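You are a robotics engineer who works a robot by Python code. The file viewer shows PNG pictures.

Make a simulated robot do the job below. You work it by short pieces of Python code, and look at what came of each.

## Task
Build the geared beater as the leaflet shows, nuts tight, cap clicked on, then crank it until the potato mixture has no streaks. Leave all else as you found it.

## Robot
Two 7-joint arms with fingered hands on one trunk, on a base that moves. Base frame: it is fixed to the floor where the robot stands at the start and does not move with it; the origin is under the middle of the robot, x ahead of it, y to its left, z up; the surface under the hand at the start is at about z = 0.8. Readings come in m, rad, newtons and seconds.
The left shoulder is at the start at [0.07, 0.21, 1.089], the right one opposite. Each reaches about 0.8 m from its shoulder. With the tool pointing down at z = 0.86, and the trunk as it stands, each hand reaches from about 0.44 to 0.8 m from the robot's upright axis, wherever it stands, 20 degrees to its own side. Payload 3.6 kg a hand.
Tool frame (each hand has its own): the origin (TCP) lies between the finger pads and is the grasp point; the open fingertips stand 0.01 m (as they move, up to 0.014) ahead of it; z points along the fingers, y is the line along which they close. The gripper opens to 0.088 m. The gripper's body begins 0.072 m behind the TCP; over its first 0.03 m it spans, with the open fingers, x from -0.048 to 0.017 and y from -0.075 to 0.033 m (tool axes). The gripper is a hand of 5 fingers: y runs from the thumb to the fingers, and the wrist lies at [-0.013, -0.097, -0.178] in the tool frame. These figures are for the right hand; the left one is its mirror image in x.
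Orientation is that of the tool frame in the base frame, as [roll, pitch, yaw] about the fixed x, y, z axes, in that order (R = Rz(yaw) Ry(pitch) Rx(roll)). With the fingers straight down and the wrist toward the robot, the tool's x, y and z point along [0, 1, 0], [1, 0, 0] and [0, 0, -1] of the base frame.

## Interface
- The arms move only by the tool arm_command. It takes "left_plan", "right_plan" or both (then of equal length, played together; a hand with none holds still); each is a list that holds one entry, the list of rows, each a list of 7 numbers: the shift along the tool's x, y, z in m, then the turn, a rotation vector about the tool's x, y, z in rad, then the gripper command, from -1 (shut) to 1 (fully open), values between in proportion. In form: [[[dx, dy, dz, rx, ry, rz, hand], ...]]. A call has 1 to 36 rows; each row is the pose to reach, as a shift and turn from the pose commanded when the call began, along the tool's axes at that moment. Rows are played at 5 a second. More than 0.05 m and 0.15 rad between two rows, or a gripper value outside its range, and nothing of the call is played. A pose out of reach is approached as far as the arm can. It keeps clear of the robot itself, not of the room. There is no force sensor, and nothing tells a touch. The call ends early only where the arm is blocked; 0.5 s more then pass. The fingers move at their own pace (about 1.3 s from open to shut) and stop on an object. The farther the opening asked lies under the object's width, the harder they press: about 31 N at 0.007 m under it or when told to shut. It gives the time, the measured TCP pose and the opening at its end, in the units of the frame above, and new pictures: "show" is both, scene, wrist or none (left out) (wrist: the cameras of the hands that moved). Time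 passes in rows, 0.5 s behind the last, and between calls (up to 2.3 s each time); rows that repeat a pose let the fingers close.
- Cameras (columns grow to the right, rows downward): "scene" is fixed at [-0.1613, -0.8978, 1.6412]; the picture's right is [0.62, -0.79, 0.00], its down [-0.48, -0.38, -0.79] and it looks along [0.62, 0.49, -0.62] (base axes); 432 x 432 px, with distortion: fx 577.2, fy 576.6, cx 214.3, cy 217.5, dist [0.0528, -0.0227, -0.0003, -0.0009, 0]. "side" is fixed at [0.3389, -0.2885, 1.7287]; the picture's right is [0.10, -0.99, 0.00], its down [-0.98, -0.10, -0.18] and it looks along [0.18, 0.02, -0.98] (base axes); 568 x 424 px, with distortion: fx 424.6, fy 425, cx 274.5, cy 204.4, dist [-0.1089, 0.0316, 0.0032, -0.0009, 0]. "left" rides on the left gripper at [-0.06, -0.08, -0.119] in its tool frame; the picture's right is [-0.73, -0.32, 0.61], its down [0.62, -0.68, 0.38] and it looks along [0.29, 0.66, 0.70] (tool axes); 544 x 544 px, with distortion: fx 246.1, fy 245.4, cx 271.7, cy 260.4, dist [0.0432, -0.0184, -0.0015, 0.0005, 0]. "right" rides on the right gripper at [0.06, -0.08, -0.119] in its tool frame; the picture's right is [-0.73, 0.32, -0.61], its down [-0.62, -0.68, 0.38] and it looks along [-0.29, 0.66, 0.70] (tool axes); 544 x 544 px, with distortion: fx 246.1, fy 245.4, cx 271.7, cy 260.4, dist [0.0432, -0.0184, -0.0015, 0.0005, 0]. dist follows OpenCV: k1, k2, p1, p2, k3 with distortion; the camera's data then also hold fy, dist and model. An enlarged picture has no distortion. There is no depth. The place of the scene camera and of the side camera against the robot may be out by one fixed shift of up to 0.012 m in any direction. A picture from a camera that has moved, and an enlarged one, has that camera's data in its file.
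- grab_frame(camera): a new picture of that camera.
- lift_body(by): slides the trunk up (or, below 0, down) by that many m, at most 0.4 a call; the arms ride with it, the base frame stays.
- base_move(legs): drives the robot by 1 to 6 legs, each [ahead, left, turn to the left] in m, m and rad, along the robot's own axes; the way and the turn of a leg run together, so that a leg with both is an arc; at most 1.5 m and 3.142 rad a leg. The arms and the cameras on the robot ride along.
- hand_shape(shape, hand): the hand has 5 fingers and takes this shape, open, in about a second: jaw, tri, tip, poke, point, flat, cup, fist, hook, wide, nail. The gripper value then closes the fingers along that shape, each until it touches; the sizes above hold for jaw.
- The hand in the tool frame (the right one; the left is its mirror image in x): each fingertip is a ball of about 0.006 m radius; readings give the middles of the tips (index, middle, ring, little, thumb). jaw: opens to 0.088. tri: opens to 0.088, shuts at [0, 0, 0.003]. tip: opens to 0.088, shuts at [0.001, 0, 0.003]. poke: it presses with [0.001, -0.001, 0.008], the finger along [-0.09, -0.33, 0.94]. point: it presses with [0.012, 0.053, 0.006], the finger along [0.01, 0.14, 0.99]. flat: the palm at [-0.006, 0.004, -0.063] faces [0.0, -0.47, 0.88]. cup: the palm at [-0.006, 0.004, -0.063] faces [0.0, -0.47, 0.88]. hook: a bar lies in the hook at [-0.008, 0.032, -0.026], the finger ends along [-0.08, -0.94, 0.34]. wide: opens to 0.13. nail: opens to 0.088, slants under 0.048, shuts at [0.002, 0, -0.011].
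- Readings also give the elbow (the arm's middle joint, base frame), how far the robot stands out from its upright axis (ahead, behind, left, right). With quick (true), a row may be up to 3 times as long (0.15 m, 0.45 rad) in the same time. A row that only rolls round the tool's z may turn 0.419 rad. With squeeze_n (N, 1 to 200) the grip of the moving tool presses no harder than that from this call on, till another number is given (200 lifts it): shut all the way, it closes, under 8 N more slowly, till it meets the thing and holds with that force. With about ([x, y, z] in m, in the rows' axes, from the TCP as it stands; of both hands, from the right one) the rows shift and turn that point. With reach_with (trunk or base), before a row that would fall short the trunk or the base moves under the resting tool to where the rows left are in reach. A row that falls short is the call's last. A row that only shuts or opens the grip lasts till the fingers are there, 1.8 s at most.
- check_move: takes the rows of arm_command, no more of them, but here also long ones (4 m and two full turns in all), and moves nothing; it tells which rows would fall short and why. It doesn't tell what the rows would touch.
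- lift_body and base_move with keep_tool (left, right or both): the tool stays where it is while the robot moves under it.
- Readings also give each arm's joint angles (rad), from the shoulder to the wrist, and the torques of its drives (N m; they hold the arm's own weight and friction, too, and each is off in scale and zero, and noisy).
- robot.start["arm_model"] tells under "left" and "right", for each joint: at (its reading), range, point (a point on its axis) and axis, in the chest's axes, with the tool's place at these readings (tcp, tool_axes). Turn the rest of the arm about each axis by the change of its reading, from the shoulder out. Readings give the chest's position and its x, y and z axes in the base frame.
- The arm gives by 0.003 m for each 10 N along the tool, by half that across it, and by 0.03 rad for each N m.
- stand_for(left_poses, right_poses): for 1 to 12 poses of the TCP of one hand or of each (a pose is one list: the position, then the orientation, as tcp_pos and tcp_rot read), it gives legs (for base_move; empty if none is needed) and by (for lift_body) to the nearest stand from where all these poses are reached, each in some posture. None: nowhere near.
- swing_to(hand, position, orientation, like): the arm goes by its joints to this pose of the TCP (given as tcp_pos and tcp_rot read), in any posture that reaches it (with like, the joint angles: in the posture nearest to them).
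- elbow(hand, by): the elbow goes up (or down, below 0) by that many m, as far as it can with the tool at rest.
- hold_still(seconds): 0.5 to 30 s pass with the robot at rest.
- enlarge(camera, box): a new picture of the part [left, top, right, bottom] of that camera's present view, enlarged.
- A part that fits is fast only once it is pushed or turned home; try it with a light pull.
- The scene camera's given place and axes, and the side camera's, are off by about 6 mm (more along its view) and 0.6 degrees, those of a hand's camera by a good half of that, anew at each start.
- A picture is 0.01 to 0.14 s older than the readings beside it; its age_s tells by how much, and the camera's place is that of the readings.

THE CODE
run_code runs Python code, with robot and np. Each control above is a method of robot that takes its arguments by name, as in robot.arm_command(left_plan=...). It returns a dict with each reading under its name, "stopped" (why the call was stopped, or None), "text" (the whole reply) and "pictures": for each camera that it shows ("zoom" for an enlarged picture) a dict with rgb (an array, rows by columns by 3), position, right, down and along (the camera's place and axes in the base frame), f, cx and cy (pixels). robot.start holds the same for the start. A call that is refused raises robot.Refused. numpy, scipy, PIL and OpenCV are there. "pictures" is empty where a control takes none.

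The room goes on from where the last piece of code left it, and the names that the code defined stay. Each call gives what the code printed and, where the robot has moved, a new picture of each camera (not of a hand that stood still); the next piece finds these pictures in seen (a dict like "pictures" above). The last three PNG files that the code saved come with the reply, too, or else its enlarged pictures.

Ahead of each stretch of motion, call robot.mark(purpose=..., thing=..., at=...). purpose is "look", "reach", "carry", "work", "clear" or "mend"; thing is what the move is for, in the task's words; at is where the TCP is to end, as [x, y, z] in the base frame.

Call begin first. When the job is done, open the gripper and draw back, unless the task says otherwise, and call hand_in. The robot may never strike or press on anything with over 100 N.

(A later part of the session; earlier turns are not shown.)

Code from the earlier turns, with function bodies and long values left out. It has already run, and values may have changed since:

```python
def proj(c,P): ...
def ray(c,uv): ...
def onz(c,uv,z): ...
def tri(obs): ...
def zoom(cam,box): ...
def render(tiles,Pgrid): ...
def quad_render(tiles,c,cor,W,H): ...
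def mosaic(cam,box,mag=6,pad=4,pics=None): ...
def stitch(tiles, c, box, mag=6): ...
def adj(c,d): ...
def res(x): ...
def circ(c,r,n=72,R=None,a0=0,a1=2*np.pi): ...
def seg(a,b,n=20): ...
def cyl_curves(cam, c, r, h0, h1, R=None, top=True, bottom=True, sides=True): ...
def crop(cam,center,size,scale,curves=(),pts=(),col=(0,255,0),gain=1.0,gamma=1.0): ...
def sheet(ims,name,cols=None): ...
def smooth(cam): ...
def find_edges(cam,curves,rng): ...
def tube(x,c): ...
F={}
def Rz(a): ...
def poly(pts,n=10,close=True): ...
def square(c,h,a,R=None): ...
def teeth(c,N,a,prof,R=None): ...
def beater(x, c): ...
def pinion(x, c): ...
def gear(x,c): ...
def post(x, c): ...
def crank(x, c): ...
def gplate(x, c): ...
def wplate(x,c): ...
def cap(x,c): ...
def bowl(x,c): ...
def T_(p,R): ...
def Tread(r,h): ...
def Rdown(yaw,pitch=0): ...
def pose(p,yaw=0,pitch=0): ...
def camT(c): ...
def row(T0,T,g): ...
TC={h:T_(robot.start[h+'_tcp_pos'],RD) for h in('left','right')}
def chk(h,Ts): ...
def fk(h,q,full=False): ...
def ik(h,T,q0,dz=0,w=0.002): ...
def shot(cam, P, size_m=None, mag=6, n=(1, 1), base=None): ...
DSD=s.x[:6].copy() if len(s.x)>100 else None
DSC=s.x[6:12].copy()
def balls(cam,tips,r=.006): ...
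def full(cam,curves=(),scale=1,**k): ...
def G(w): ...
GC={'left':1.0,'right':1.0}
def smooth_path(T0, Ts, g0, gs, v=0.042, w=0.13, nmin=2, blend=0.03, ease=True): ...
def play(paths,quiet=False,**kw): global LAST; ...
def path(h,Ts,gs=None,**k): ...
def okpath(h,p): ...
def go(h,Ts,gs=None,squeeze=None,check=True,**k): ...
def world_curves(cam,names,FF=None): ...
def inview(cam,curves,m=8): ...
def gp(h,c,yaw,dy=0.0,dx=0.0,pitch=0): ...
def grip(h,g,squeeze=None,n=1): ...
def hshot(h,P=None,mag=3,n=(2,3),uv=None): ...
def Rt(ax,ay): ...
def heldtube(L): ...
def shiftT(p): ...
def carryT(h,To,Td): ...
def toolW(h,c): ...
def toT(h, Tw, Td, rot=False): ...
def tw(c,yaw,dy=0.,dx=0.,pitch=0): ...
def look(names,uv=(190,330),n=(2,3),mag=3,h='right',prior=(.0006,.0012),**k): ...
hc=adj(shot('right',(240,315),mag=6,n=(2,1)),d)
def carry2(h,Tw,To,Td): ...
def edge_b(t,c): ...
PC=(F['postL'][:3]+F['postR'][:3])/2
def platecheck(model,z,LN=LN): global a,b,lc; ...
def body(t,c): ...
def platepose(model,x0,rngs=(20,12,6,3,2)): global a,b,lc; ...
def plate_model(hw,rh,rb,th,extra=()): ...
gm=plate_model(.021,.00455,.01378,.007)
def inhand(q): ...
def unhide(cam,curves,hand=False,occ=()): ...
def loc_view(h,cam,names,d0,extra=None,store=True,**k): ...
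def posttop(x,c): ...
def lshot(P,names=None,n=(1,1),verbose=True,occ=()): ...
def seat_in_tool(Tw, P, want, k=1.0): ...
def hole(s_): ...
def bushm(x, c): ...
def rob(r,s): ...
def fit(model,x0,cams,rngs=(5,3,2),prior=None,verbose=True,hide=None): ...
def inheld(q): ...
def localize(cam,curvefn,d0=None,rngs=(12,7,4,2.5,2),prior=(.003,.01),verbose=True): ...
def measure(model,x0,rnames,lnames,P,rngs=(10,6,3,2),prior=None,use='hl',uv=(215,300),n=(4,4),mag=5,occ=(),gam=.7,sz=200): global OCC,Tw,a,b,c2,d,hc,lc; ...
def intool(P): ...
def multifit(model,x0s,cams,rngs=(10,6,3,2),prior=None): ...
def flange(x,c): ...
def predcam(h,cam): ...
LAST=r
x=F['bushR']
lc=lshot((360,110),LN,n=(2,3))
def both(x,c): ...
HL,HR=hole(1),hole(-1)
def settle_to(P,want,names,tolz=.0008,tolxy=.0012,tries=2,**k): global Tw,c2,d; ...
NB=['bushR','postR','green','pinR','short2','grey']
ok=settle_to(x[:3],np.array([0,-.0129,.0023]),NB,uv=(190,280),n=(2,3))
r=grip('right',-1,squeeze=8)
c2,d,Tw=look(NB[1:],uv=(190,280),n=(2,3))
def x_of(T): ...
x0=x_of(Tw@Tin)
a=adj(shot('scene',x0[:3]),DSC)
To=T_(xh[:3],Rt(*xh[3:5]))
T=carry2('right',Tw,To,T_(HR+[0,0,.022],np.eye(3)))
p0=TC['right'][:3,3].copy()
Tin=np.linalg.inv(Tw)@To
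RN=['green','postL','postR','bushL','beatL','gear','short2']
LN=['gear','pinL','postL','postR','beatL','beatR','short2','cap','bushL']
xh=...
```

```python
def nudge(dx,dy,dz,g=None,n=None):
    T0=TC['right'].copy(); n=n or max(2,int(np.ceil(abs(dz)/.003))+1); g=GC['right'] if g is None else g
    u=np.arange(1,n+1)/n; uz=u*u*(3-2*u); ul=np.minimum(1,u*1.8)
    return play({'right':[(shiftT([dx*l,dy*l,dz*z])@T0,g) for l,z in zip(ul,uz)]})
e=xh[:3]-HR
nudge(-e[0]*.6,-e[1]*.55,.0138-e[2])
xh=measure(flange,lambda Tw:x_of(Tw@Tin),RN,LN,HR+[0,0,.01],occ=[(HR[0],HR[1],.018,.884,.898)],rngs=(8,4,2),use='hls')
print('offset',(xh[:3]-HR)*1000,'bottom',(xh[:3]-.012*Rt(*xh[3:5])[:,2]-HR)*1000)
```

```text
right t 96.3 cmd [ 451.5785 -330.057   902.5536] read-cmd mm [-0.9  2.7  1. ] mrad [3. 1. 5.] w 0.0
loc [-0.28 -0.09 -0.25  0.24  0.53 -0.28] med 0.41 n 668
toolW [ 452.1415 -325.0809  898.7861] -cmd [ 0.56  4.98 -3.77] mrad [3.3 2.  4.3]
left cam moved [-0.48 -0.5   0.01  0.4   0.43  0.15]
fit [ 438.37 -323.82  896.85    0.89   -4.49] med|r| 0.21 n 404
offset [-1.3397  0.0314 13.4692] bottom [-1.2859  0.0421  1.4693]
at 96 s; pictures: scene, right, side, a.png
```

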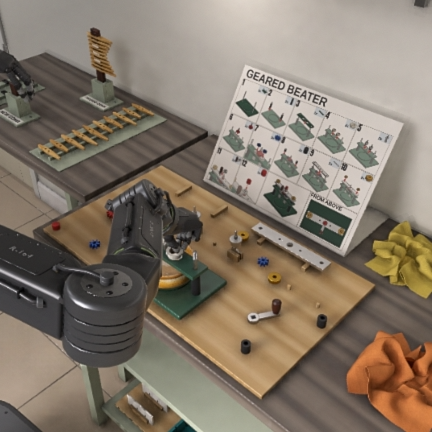

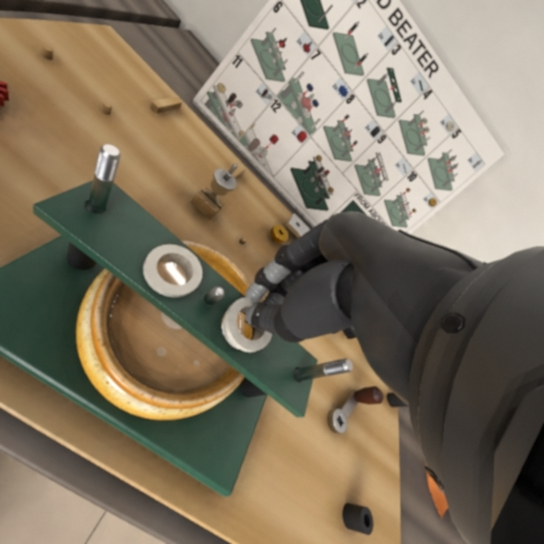

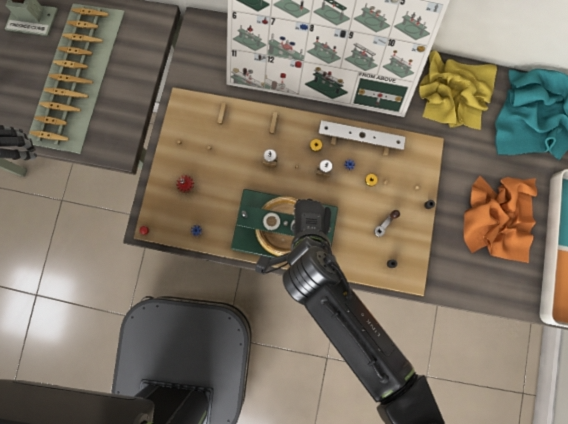

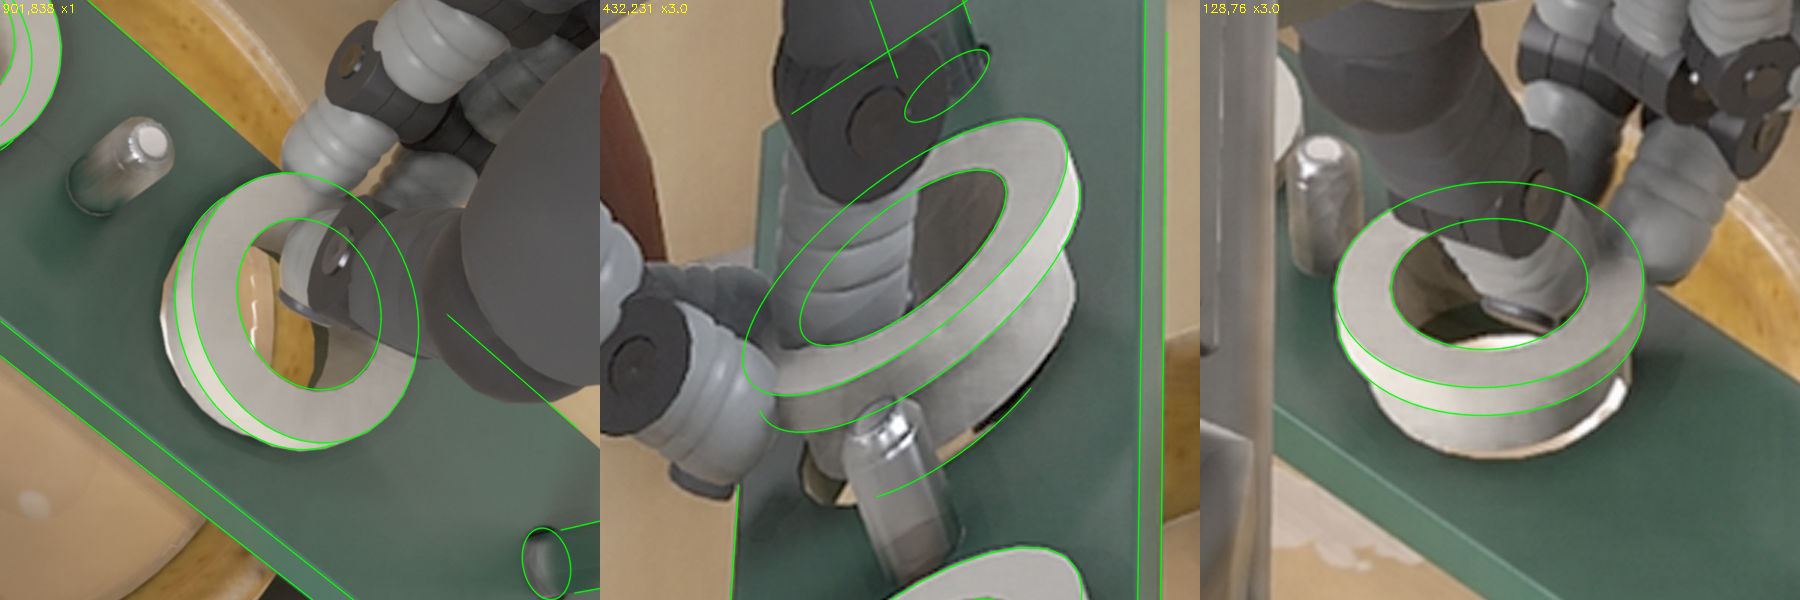

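```python
T0=TC['right'].copy()
play({'right':[(shiftT([.0008,0,z])@T0,-1) for z in(0,-.0008,-.002,-.0035,-.005,-.0063)]})
xh=measure(flange,lambda Tw:x_of(Tw@Tin),RN,LN,HR+[0,0,.01],occ=[(HR[0],HR[1],.018,.884,.892)],rngs=(8,4,2),use='hls')
print('offset',(xh[:3]-HR)*1000,'bottom',(xh[:3]-.012*Rt(*xh[3:5])[:,2]-HR)*1000)
```

```text
right t 98.1 cmd [ 452.3785 -330.057   896.2536] read-cmd mm [-0.3  1.9  1.6] mrad [3. 1. 6.] w 0.0
loc [ 0.66 -0.18  0.06  1.64  0.17 -0.04] med 0.43 n 541
toolW [ 454.5398 -325.7803  893.3498] -cmd [ 2.16  4.28 -2.9 ] mrad [4.7 1.7 5.6]
left cam moved [-0.57 -0.52 -0.04  0.31  0.33  0.08]
fit [ 442.11 -323.89  890.     79.8  -124.83] med|r| 0.39 n 287
offset [ 2.4063 -0.0418  6.6172] bottom [ 3.8987  0.9123 -5.2514]
at 98 s; pictures: scene, right, side, a.png
```

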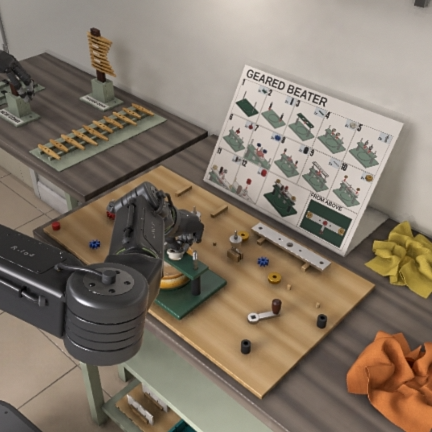

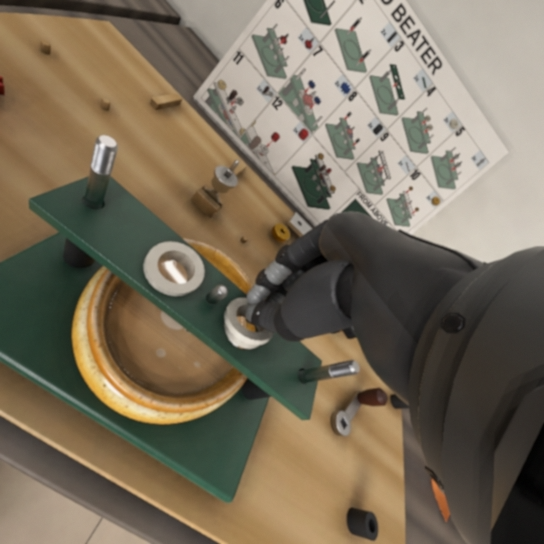

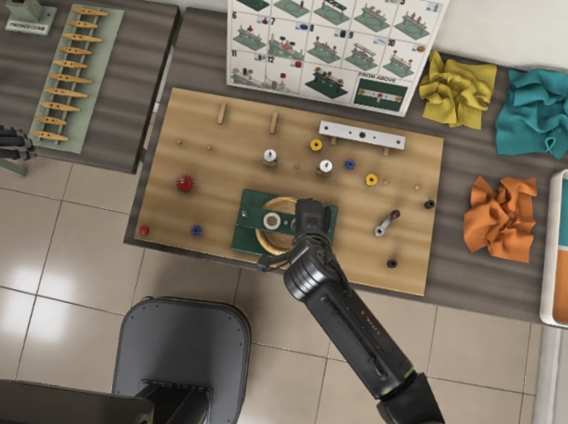

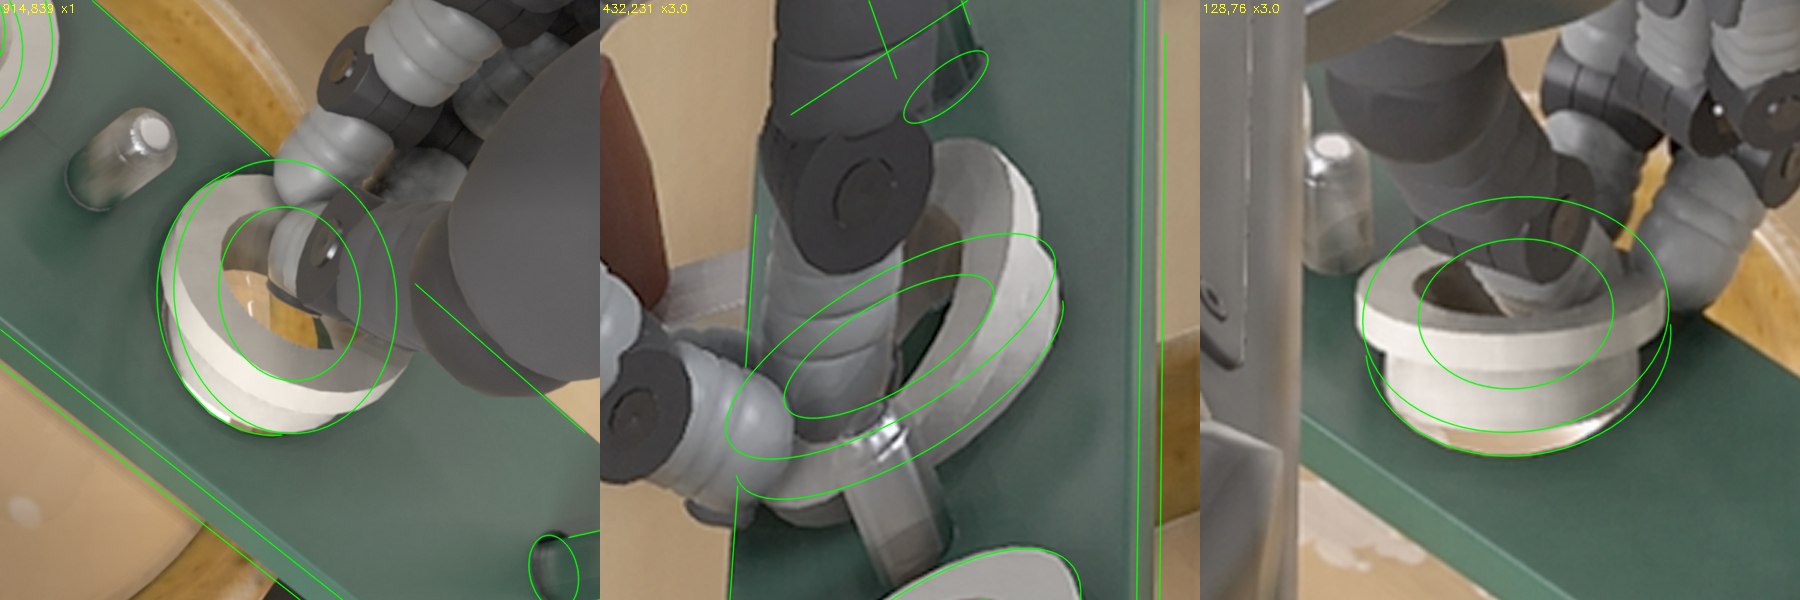

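```python
xh=multifit(bushm,[np.r_[HR+[dx,0,z],tx,t] for dx,t in[(.002,.25),(.003,.4)] for z in(.010,.013) for tx in(0,-.1)],[hc,lc,a])
print('offset',(xh[:3]-HR)*1000,'bottom',(xh[:3]-.012*Rt(*xh[3:5])[:,2]-HR)*1000,'in tool',intool(xh),LAST['right_fingertips'])
tips=(np.array(LAST['right_fingertips'])[[0,1,4]]@Tw[:3,:3].T+Tw[:3,3]); print((tips-xh[:3])@Rt(*xh[3:5])*1000,(tips-HR)*1000)
sheet([crop(hc,xh[:3],400,1.5,bushm(xh,hc)+balls(hc,tips),gamma=.7),crop(lc,xh[:3],200,3,bushm(xh,lc)+balls(lc,tips),gamma=.7),crop(a,xh[:3],200,3,bushm(xh,a)+balls(a,tips),gamma=.7)],'a.png')
```

```text
best 0.58 [ 442.64 -322.74  893.2  -244.37  307.73]
offset [2.9339 1.1093 9.8192] bottom [-0.6646 -1.7483 -1.2662] in tool [  3.1079 -11.8689  -0.5811] [[0.0066, 0.004, 0.0023], [-0.0064, 0.0063, 0.0029], [-0.0211, -0.004, -0.0551], [-0.0308, -0.0052, -0.0593], [0.0007, -0.0047, 0.0022]]
[[15.6396  3.3407  4.0698]
 [18.6446 -9.1629  1.0233]
 [ 7.7998 -1.9564 -0.5116]] [[18.9388  4.7401  8.0934]
 [21.354  -8.2319  7.3555]
 [10.2883 -1.2008  7.4735]]
at 98 s; pictures: a.png
```

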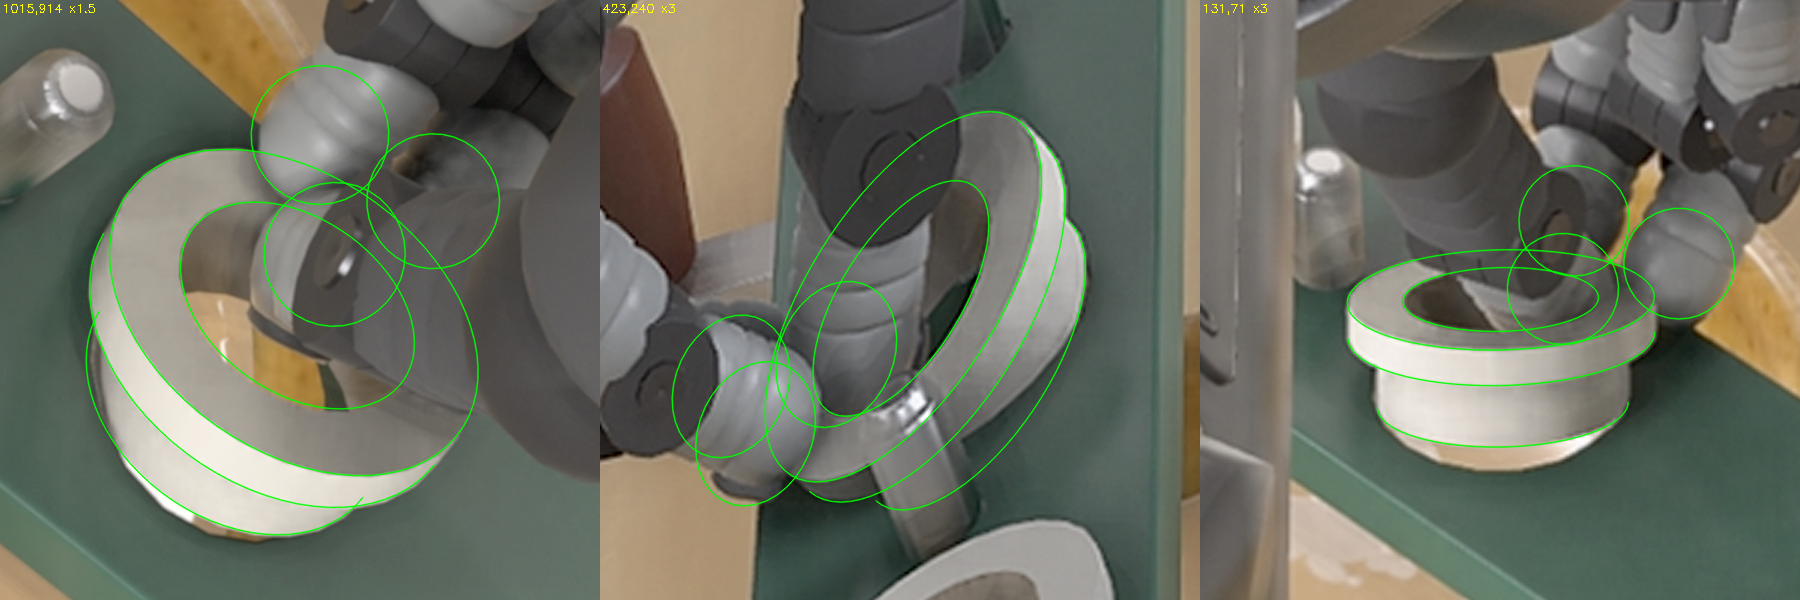

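```python
robot.mark(purpose='mend',thing='bush (right)',at=(TC['right'][:3,3]+[0,0,.004]).tolist())
T0=TC['right'].copy()
play({'right':[(shiftT([0,0,.0015])@T0,G(.005)),(shiftT([0,0,.003])@T0,G(.010)),(shiftT([0,0,.004])@T0,G(.010))]})
xh0=xh.copy()
xh=measure(flange,xh,RN,LN,HR+[0,0,.01],occ=[(HR[0],HR[1],.018,.884,.894)],rngs=(8,4,2),use='hls')
xh=multifit(flange,[xh0,xh,np.r_[HR+[0,0,.004],0,0],np.r_[HR+[.002,.001,.009],-.15,.2]],[hc,lc,a])
print('offset',(xh[:3]-HR)*1000,'bottom',(xh[:3]-.012*Rt(*xh[3:5])[:,2]-HR)*1000,'in tool',intool(xh))
sheet([crop(hc,xh[:3],400,1.5,flange(xh,hc),gamma=.7),crop(lc,xh[:3],200,3,flange(xh,lc),gamma=.7),crop(a,xh[:3],200,3,flange(xh,a),gamma=.7)],'a.png')
```

```text
right t 99.3 cmd [ 452.3785 -330.057   900.2536] read-cmd mm [-0.8  3.   2. ] mrad [3. 1. 6.] w 0.0088
loc [ 1.25  0.11  0.06  0.51  0.15 -1.07] med 0.46 n 641
toolW [ 454.5695 -324.6285  897.8172] -cmd [ 2.19  5.43 -2.44] mrad [3.6 1.6 4.5]
left cam moved [-0.49 -0.49 -0.13  0.19  0.3   0.17]
fit [ 440.76 -322.84  894.34 -234.71  286.71] med|r| 0.61 n 256
best 0.69 [ 440.17 -323.12  891.88 -264.48   19.84]
offset [0.4659 0.7284 8.4955] bottom [ 0.2306 -2.4082 -3.0849] in tool [  1.4519 -14.7596   4.9899]
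at 99 s; pictures: scene, right, side, a.png
```

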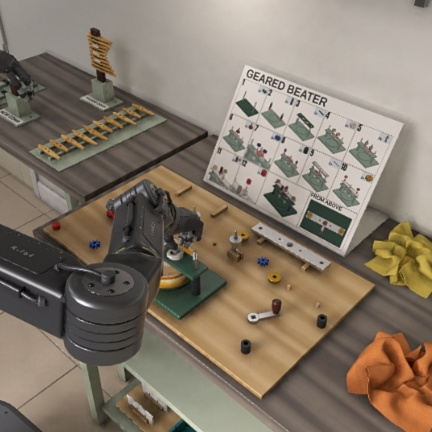

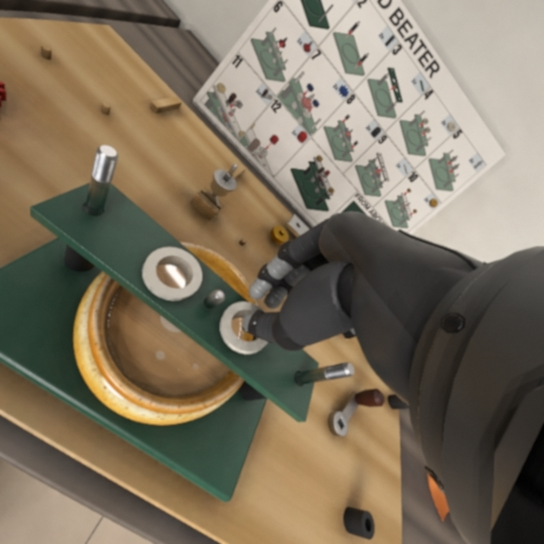

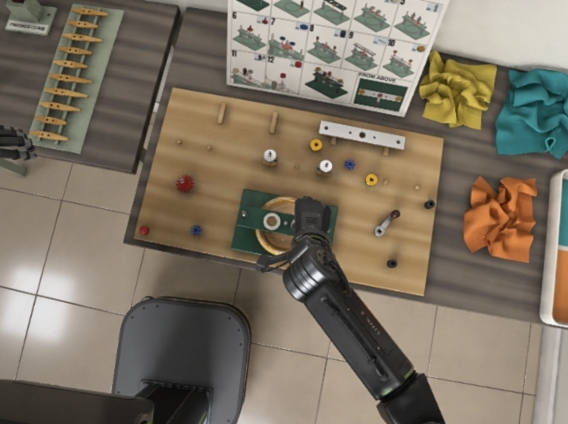

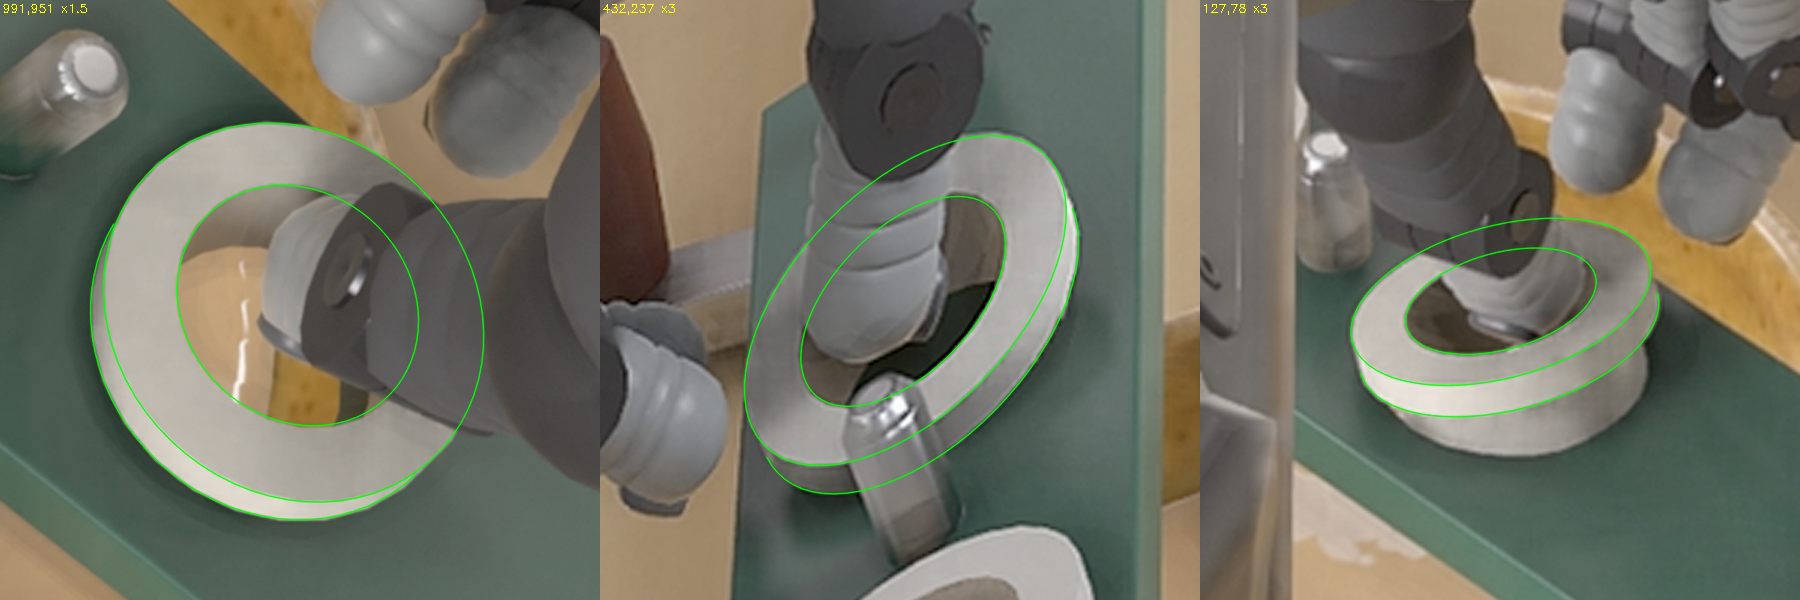

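```python
def thumb_to(P,tt=np.array([0,-.014,.003])):
    return shiftT(np.asarray(P)-(Tw@np.r_[tt,1])[:3])@TC['right']
ux=Rz(F['green'][5])[:,0]; uy=Rz(F['green'][5])[:,1]; uz=np.array([0,0,1.])
Ta=thumb_to(HR+.003*ux+.021*uz); Tb=thumb_to(HR-.0235*uy+.0215*uz); Tc_=thumb_to(HR-.0235*uy+.017*uz)
go('right',[Ta,Tb,Tc_],[G(.011),G(.016),G(.016)],v=.008,blend=.003)
xh=measure(flange,xh,RN,LN,HR+[0,0,.01],occ=[(HR[0],HR[1],.018,.884,.894)],rngs=(4,2),use='hls')
th=(Tw@np.r_[LAST['right_fingertips'][4],1])[:3]; print('thumb',np.array([ux,uy,uz])@(th-HR)*1000,'bush',np.array([ux,uy,uz])@(xh[:3]-HR)*1000)
```

```text
right t 101.1 cmd [ 449.2684 -352.7069  906.7532] read-cmd mm [-0.9  2.4  2.7] mrad [3. 1. 6.] w 0.0154
loc [ 0.98  1.46 -1.6  -2.26  0.72 -1.8 ] med 0.55 n 589
toolW [ 450.9891 -346.8864  903.4626] -cmd [ 1.72  5.82 -3.29] mrad [0.8 2.2 3.8]
left cam moved [-0.44 -0.61 -0.23  0.18  0.45  0.14]
fit [ 440.21 -322.86  892.07 -276.58   12.82] med|r| 0.36 n 474
thumb [ -1.1691 -22.8178  16.6196] bush [0.413  1.0311 8.6934]
at 101 s; pictures: scene, right, side, a.png
```

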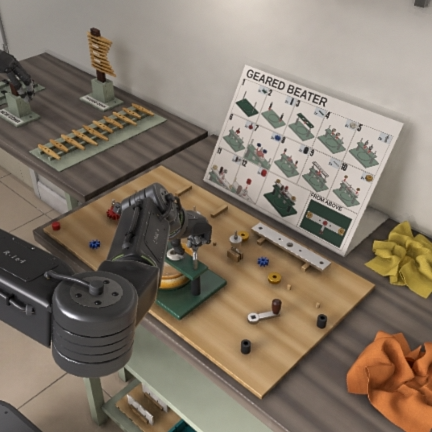

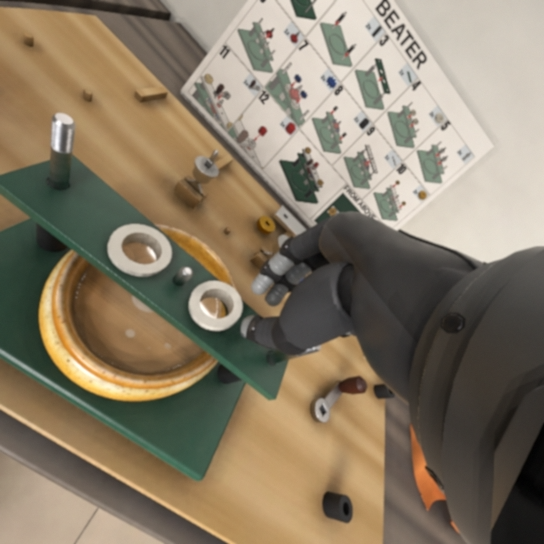

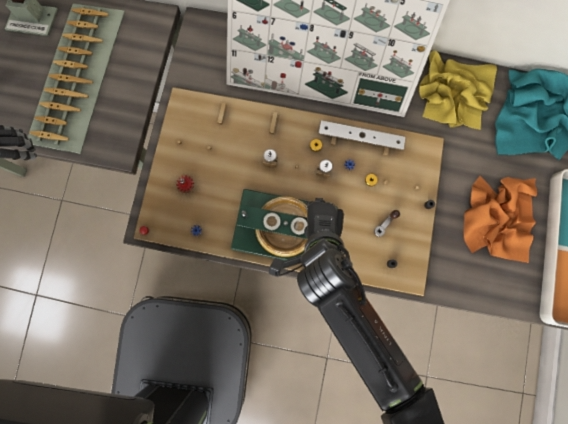

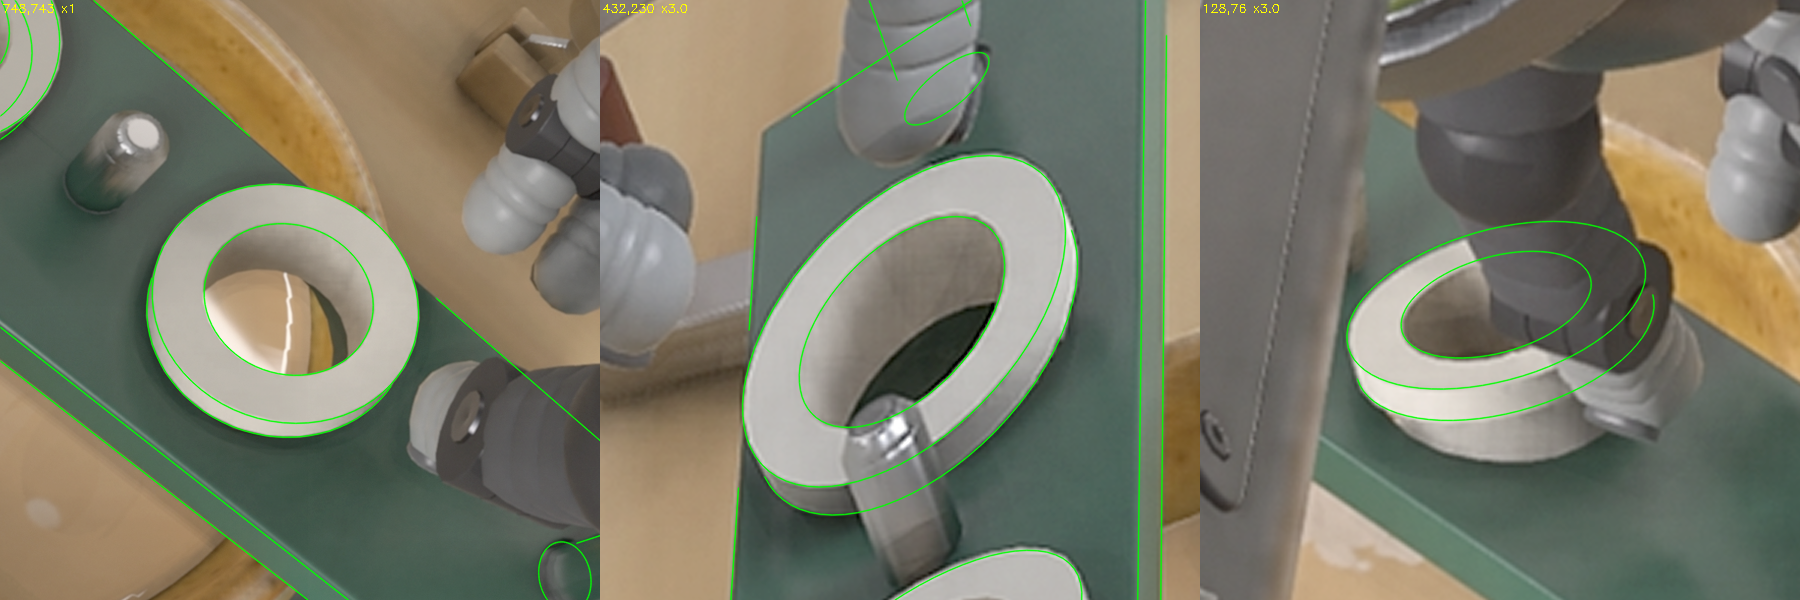

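```python
T0=TC['right'].copy()
play({'right':[(shiftT(.0008*ux+dy*uy+dz*uz)@T0,G(.016)) for dy,dz in[(.002,0),(.0035,-.0002),(.005,-.0006),(.0063,-.0014)]]})
def bushstate(H,x0s):
    global xh
    xh=measure(flange,x0s[0],RN,LN,H+[0,0,.01],occ=[(H[0],H[1],.018,.884,.894)],rngs=(4,),use='hls')
    xh=multifit(flange,x0s+[np.r_[H+[0,0,.0042],0,0]],[hc,lc,a])
    U=np.array([ux,uy,uz]); th=(Tw@np.r_[LAST['right_fingertips'][4],1])[:3]
    print('thumb',U@(th-H)*1000,'top',U@(xh[:3]-H)*1000,'bottom',U@(xh[:3]-.012*Rt(*xh[3:5])[:,2]-H)*1000)
    sheet([crop(hc,xh[:3],400,1.5,flange(xh,hc),gamma=.7),crop(lc,xh[:3],200,3,flange(xh,lc),gamma=.7),crop(a,xh[:3],200,3,flange(xh,a),gamma=.7)],'a.png')
bushstate(HR,[xh,xh+[0,.002,0,0,0]])
```

```text
right t 102.1 cmd [ 450.6051 -346.4986  905.3532] read-cmd mm [-1.3  3.2  2.4] mrad [3. 1. 6.] w 0.0153
loc [ 0.74 -0.39 -0.78  0.23  0.35  0.37] med 0.48 n 573
toolW [ 451.8199 -341.2234  902.4721] -cmd [ 1.21  5.28 -2.88] mrad [3.3 1.9 6. ]
left cam moved [-0.59 -0.72 -0.    0.45  0.28  0.07]
fit [ 440.44 -321.74  891.87 -263.63   18.2 ] med|r| 0.35 n 471
best 0.62 [ 440.44 -321.72  891.88 -264.4    19.57]
thumb [ -0.824  -17.127   15.6249] top [0.55   2.1847 8.4993] bottom [ 0.5873 -0.9594 -3.0814]
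at 102 s; pictures: scene, right, side, a.png
```

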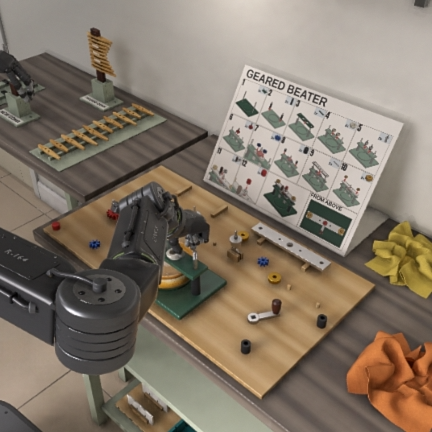

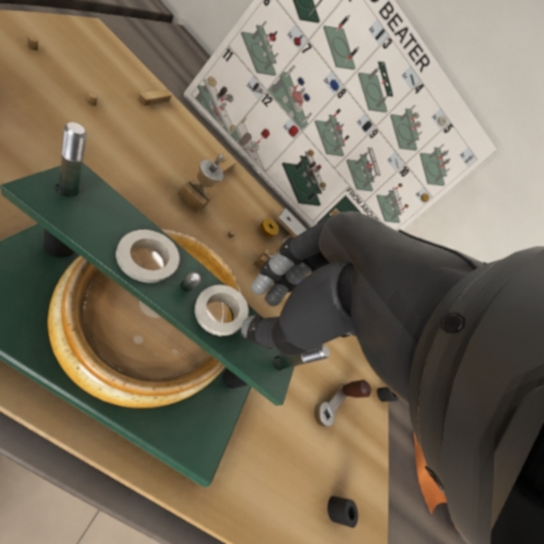

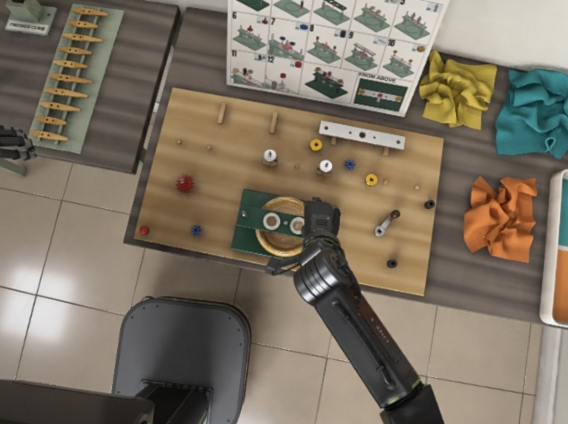

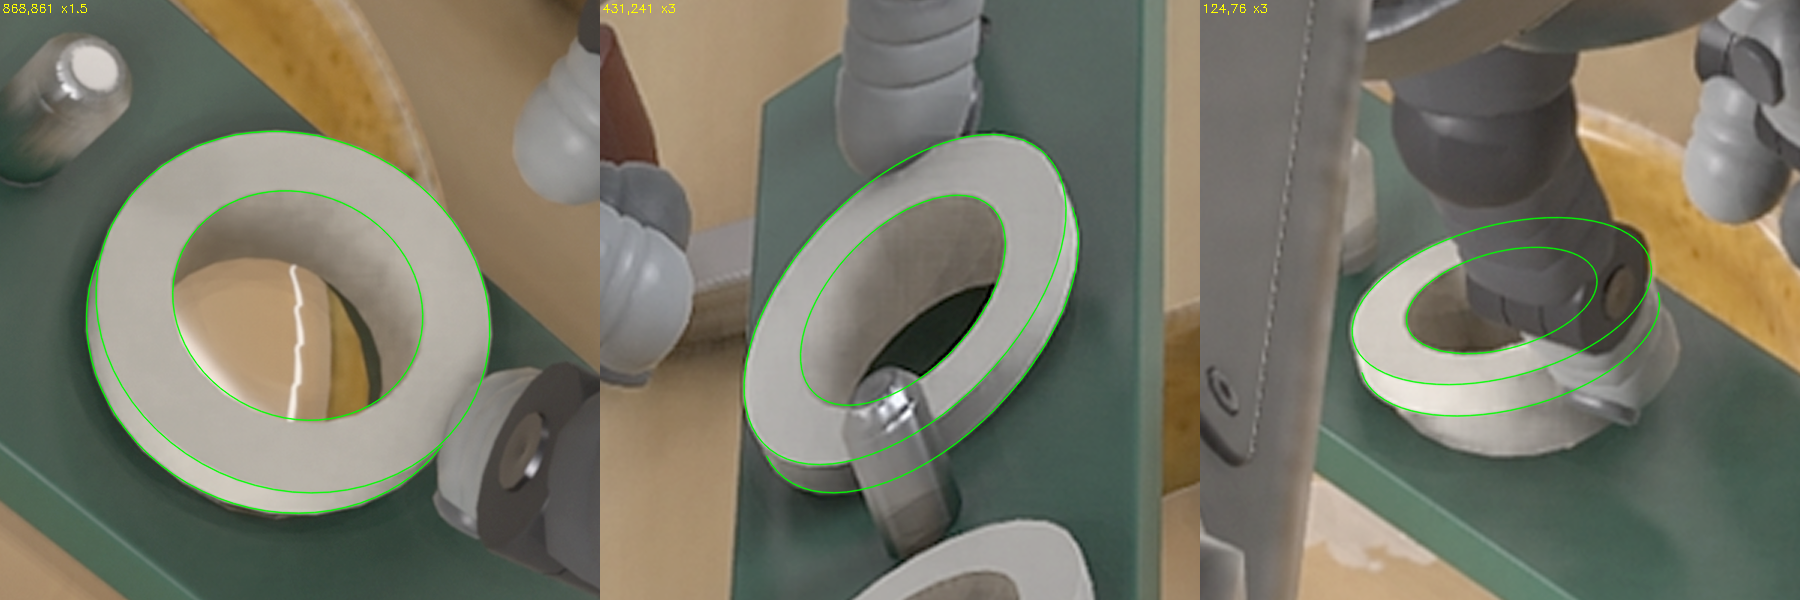

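```python
T0=TC['right'].copy()
play({'right':[(shiftT(dy*uy+dz*uz)@T0,G(.016)) for dy,dz in[(.0007,-.0004),(.0013,-.0012),(.0017,-.0022)]]})
bushstate(HR,[xh])
```

```text
right t 103.3 cmd [ 450.7506 -344.8048  903.1532] read-cmd mm [-1.5  1.8  3. ] mrad [3. 1. 6.] w 0.017
loc [ 0.78  0.06 -0.75  1.28  1.04  0.59] med 0.52 n 583
toolW [ 451.7826 -340.333   900.7832] -cmd [ 1.03  4.47 -2.37] mrad [4.4 2.5 6.2]
left cam moved [-0.64 -0.83  0.04  0.55  0.31  0.11]
fit [ 440.48 -321.68  891.84 -261.54   21.1 ] med|r| 0.31 n 466
best 0.64 [ 440.49 -321.68  891.84 -261.82   21.82]
thumb [ -0.8943 -17.7423  13.8065] top [0.5949 2.2321 8.4588] bottom [ 0.603  -0.8845 -3.1294]
at 103 s; pictures: scene, side, a.png
```

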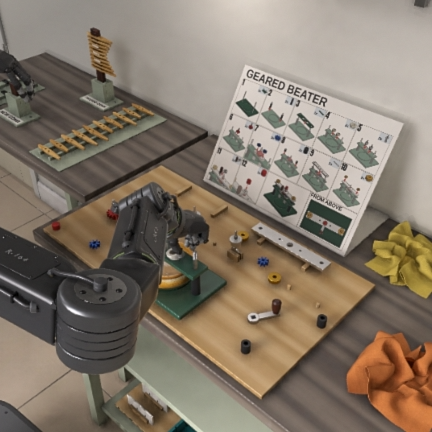

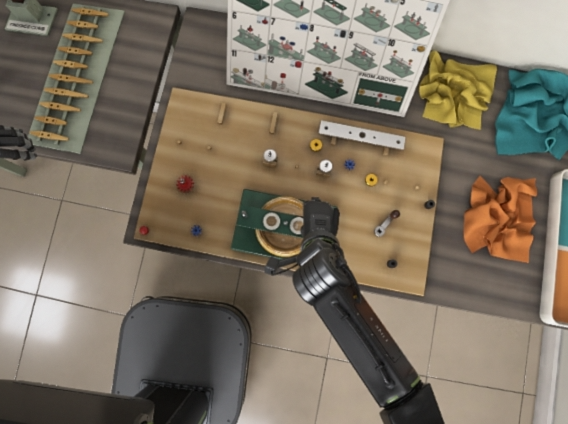

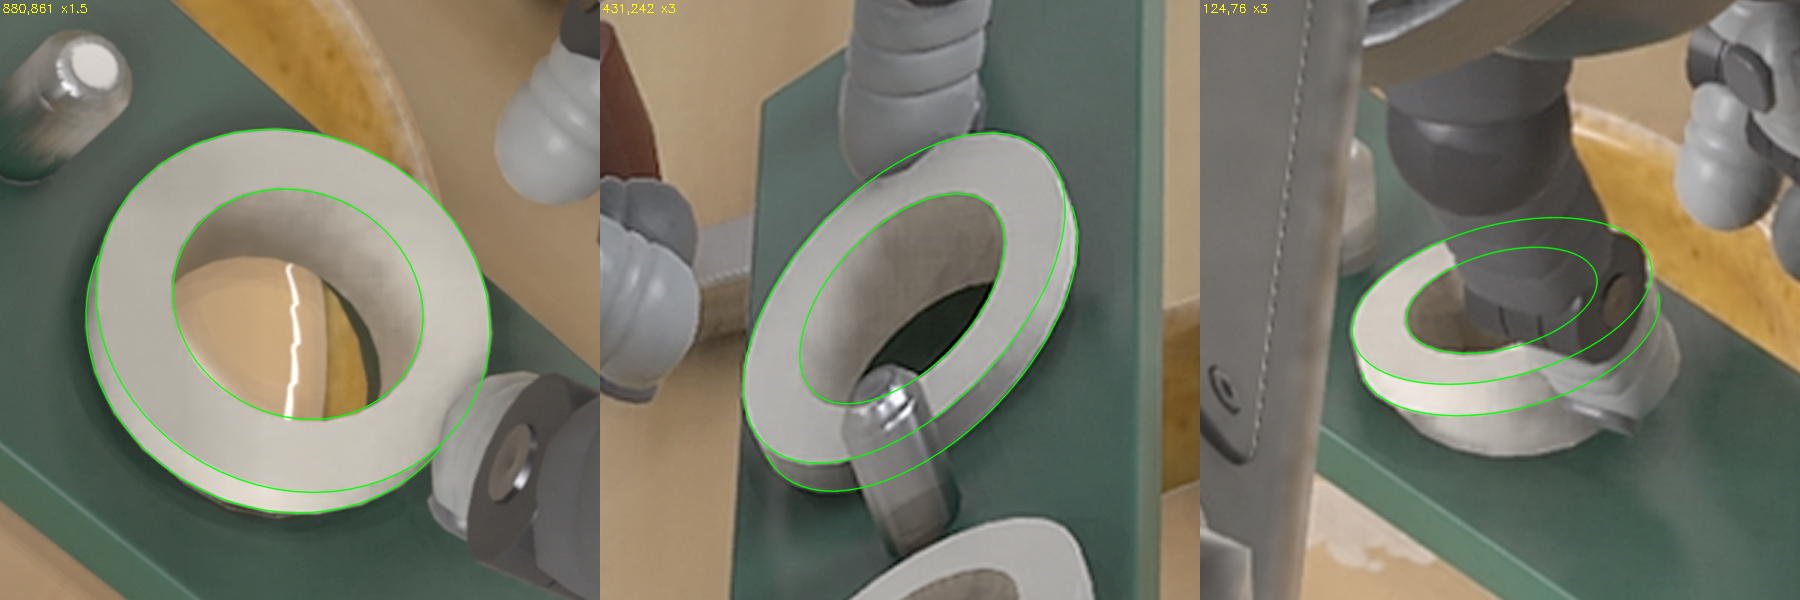

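```python
T0=TC['right'].copy()
rows=[(-.002,.002),(-.0015,.0065),(.003,.0075),(.0042,.0062),(.0045,.004),(.0048,.002),(.005,.0005),(.005,-.0008)]
play({'right':[(shiftT(.001*ux+dy*uy+dz*uz)@T0,G(.016)) for dy,dz in rows]})
bushstate(HR,[xh])
```

```text
right t 105.5 cmd [ 452.1752 -339.9089  902.3532] read-cmd mm [-2.3 -0.7  2.8] mrad [ 3.  4. 10.] w 0.017
loc [ 2.18  0.42 -0.69  2.9   0.91 -1.42] med 0.52 n 593
toolW [ 453.6837 -337.5506  899.7634] -cmd [ 1.51  2.36 -2.59] mrad [6.  4.4 8.2]
left cam moved [-0.9  -1.71  0.33  1.24  0.03 -0.01]
fit [ 440.01 -320.74  892.62 -321.77    5.84] med|r| 0.41 n 462
best 0.62 [ 440.03 -320.71  892.63 -324.97    7.71]
thumb [  0.2391 -16.307   13.6375] top [0.058  3.1545 9.2483] bottom [ 0.2955 -0.6706 -2.1233]
at 105 s; pictures: scene, side, a.png
```

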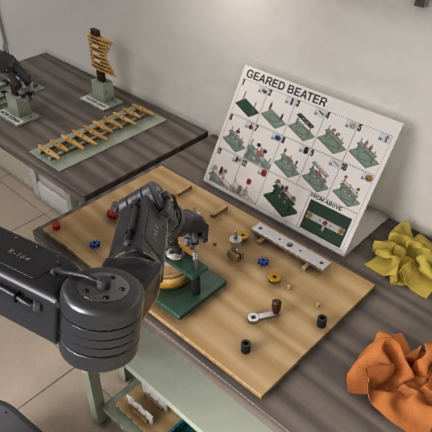

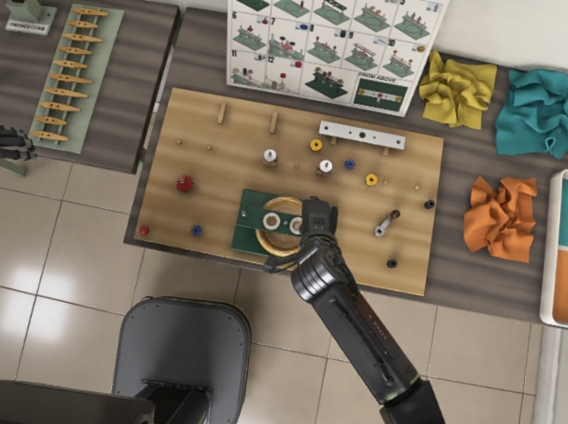

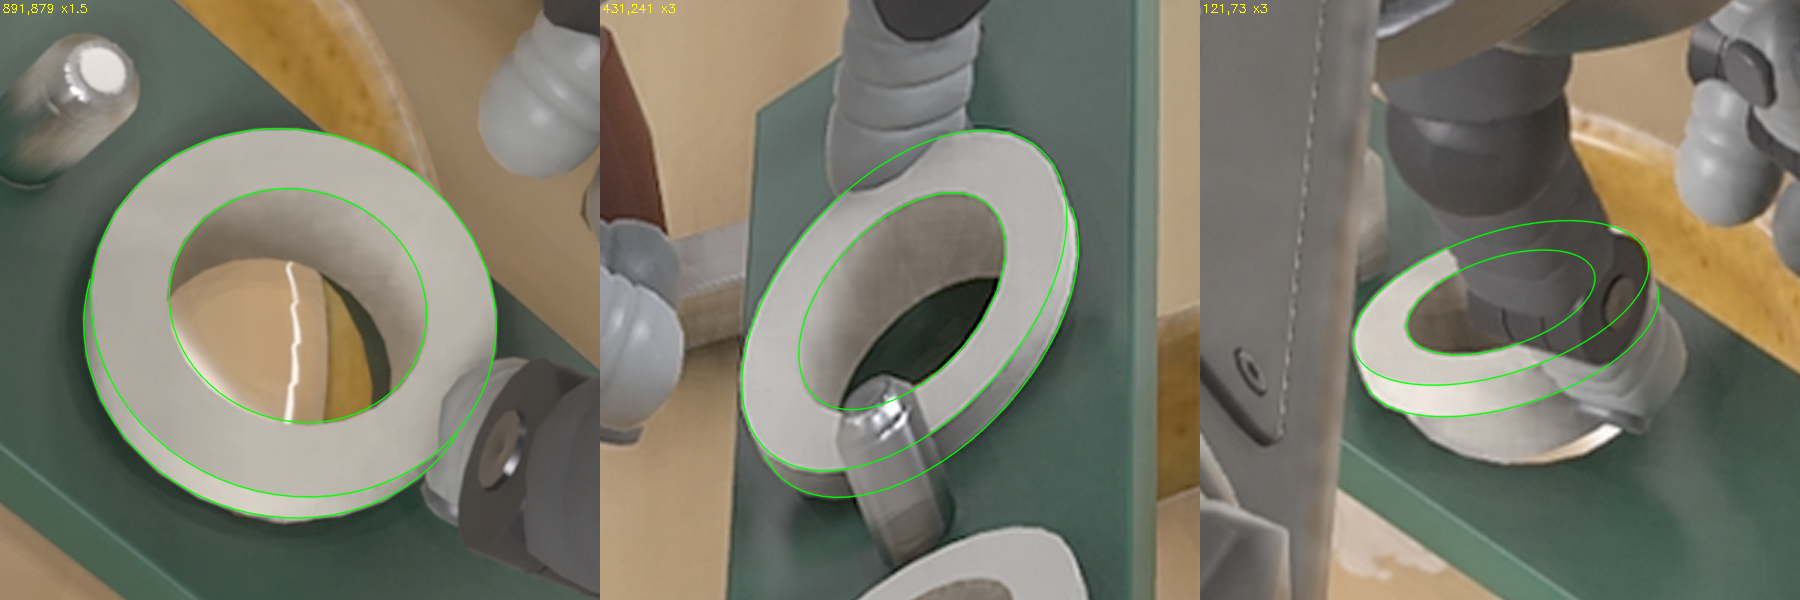

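```python
T0=TC['right'].copy()
rows=[(-.004,0),(-.008,.001),(-.009,.006),(-.008,.011),(-.003,.012),(-.001,.0115)]
play({'right':[(shiftT(dy*uy+dz*uz)@T0,G(.016)) for dy,dz in rows]})
bushstate(HR,[xh,np.r_[HR+[.0006,.002,.0085],-.26,0]])
b=adj(shot('side',PC,n=(2,1)),DSD); a2=adj(shot('scene',F['postR'][:3]),DSC)
fit(posttop,F['postR'],[a2],rngs=(3,2),prior=[1,1,1e-6,1e-5,1e-5,1e-6]); fit(posttop,F['postL'],[b],rngs=(3,2),prior=[1,1,1e-6,1e-5,1e-5,1e-6]); xg=fit(gm,F['green'],[b,lc,hc],rngs=(4,2))
```

```text
right t 107.3 cmd [ 452.0895 -340.9052  913.8532] read-cmd mm [-0.5  1.8  2.5] mrad [3. 2. 6.] w 0.0179
loc [ 0.88  0.25 -0.14  1.17 -0.46  0.29] med 0.4 n 654
toolW [ 454.3569 -336.2833  911.7318] -cmd [ 2.27  4.62 -2.12] mrad [4.3 2.  5.9]
left cam moved [-0.62 -0.55  0.06  0.39  0.24  0.18]
fit [ 439.94 -320.42  892.23 -280.96  -19.13] med|r| 0.96 n 285
best 0.5 [ 439.54 -323.31  887.68   -5.08   -4.62]
thumb [  0.3742 -12.3808  25.4193] top [-0.2129  0.5247  4.3033] bottom [-0.1524  0.4687 -7.6964]
fit [ 434.99 -378.66  926.85    3.      3.99  887.  ] med|r| 0.35 n 110
fit [ 450.37 -214.43  926.76    3.02    3.97  887.  ] med|r| 0.46 n 99
fit [ 442.09 -295.98  883.55   -3.96    5.62  -87.09] med|r| 0.46 n 703
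at 107 s; pictures: scene, right, side, a.png
```

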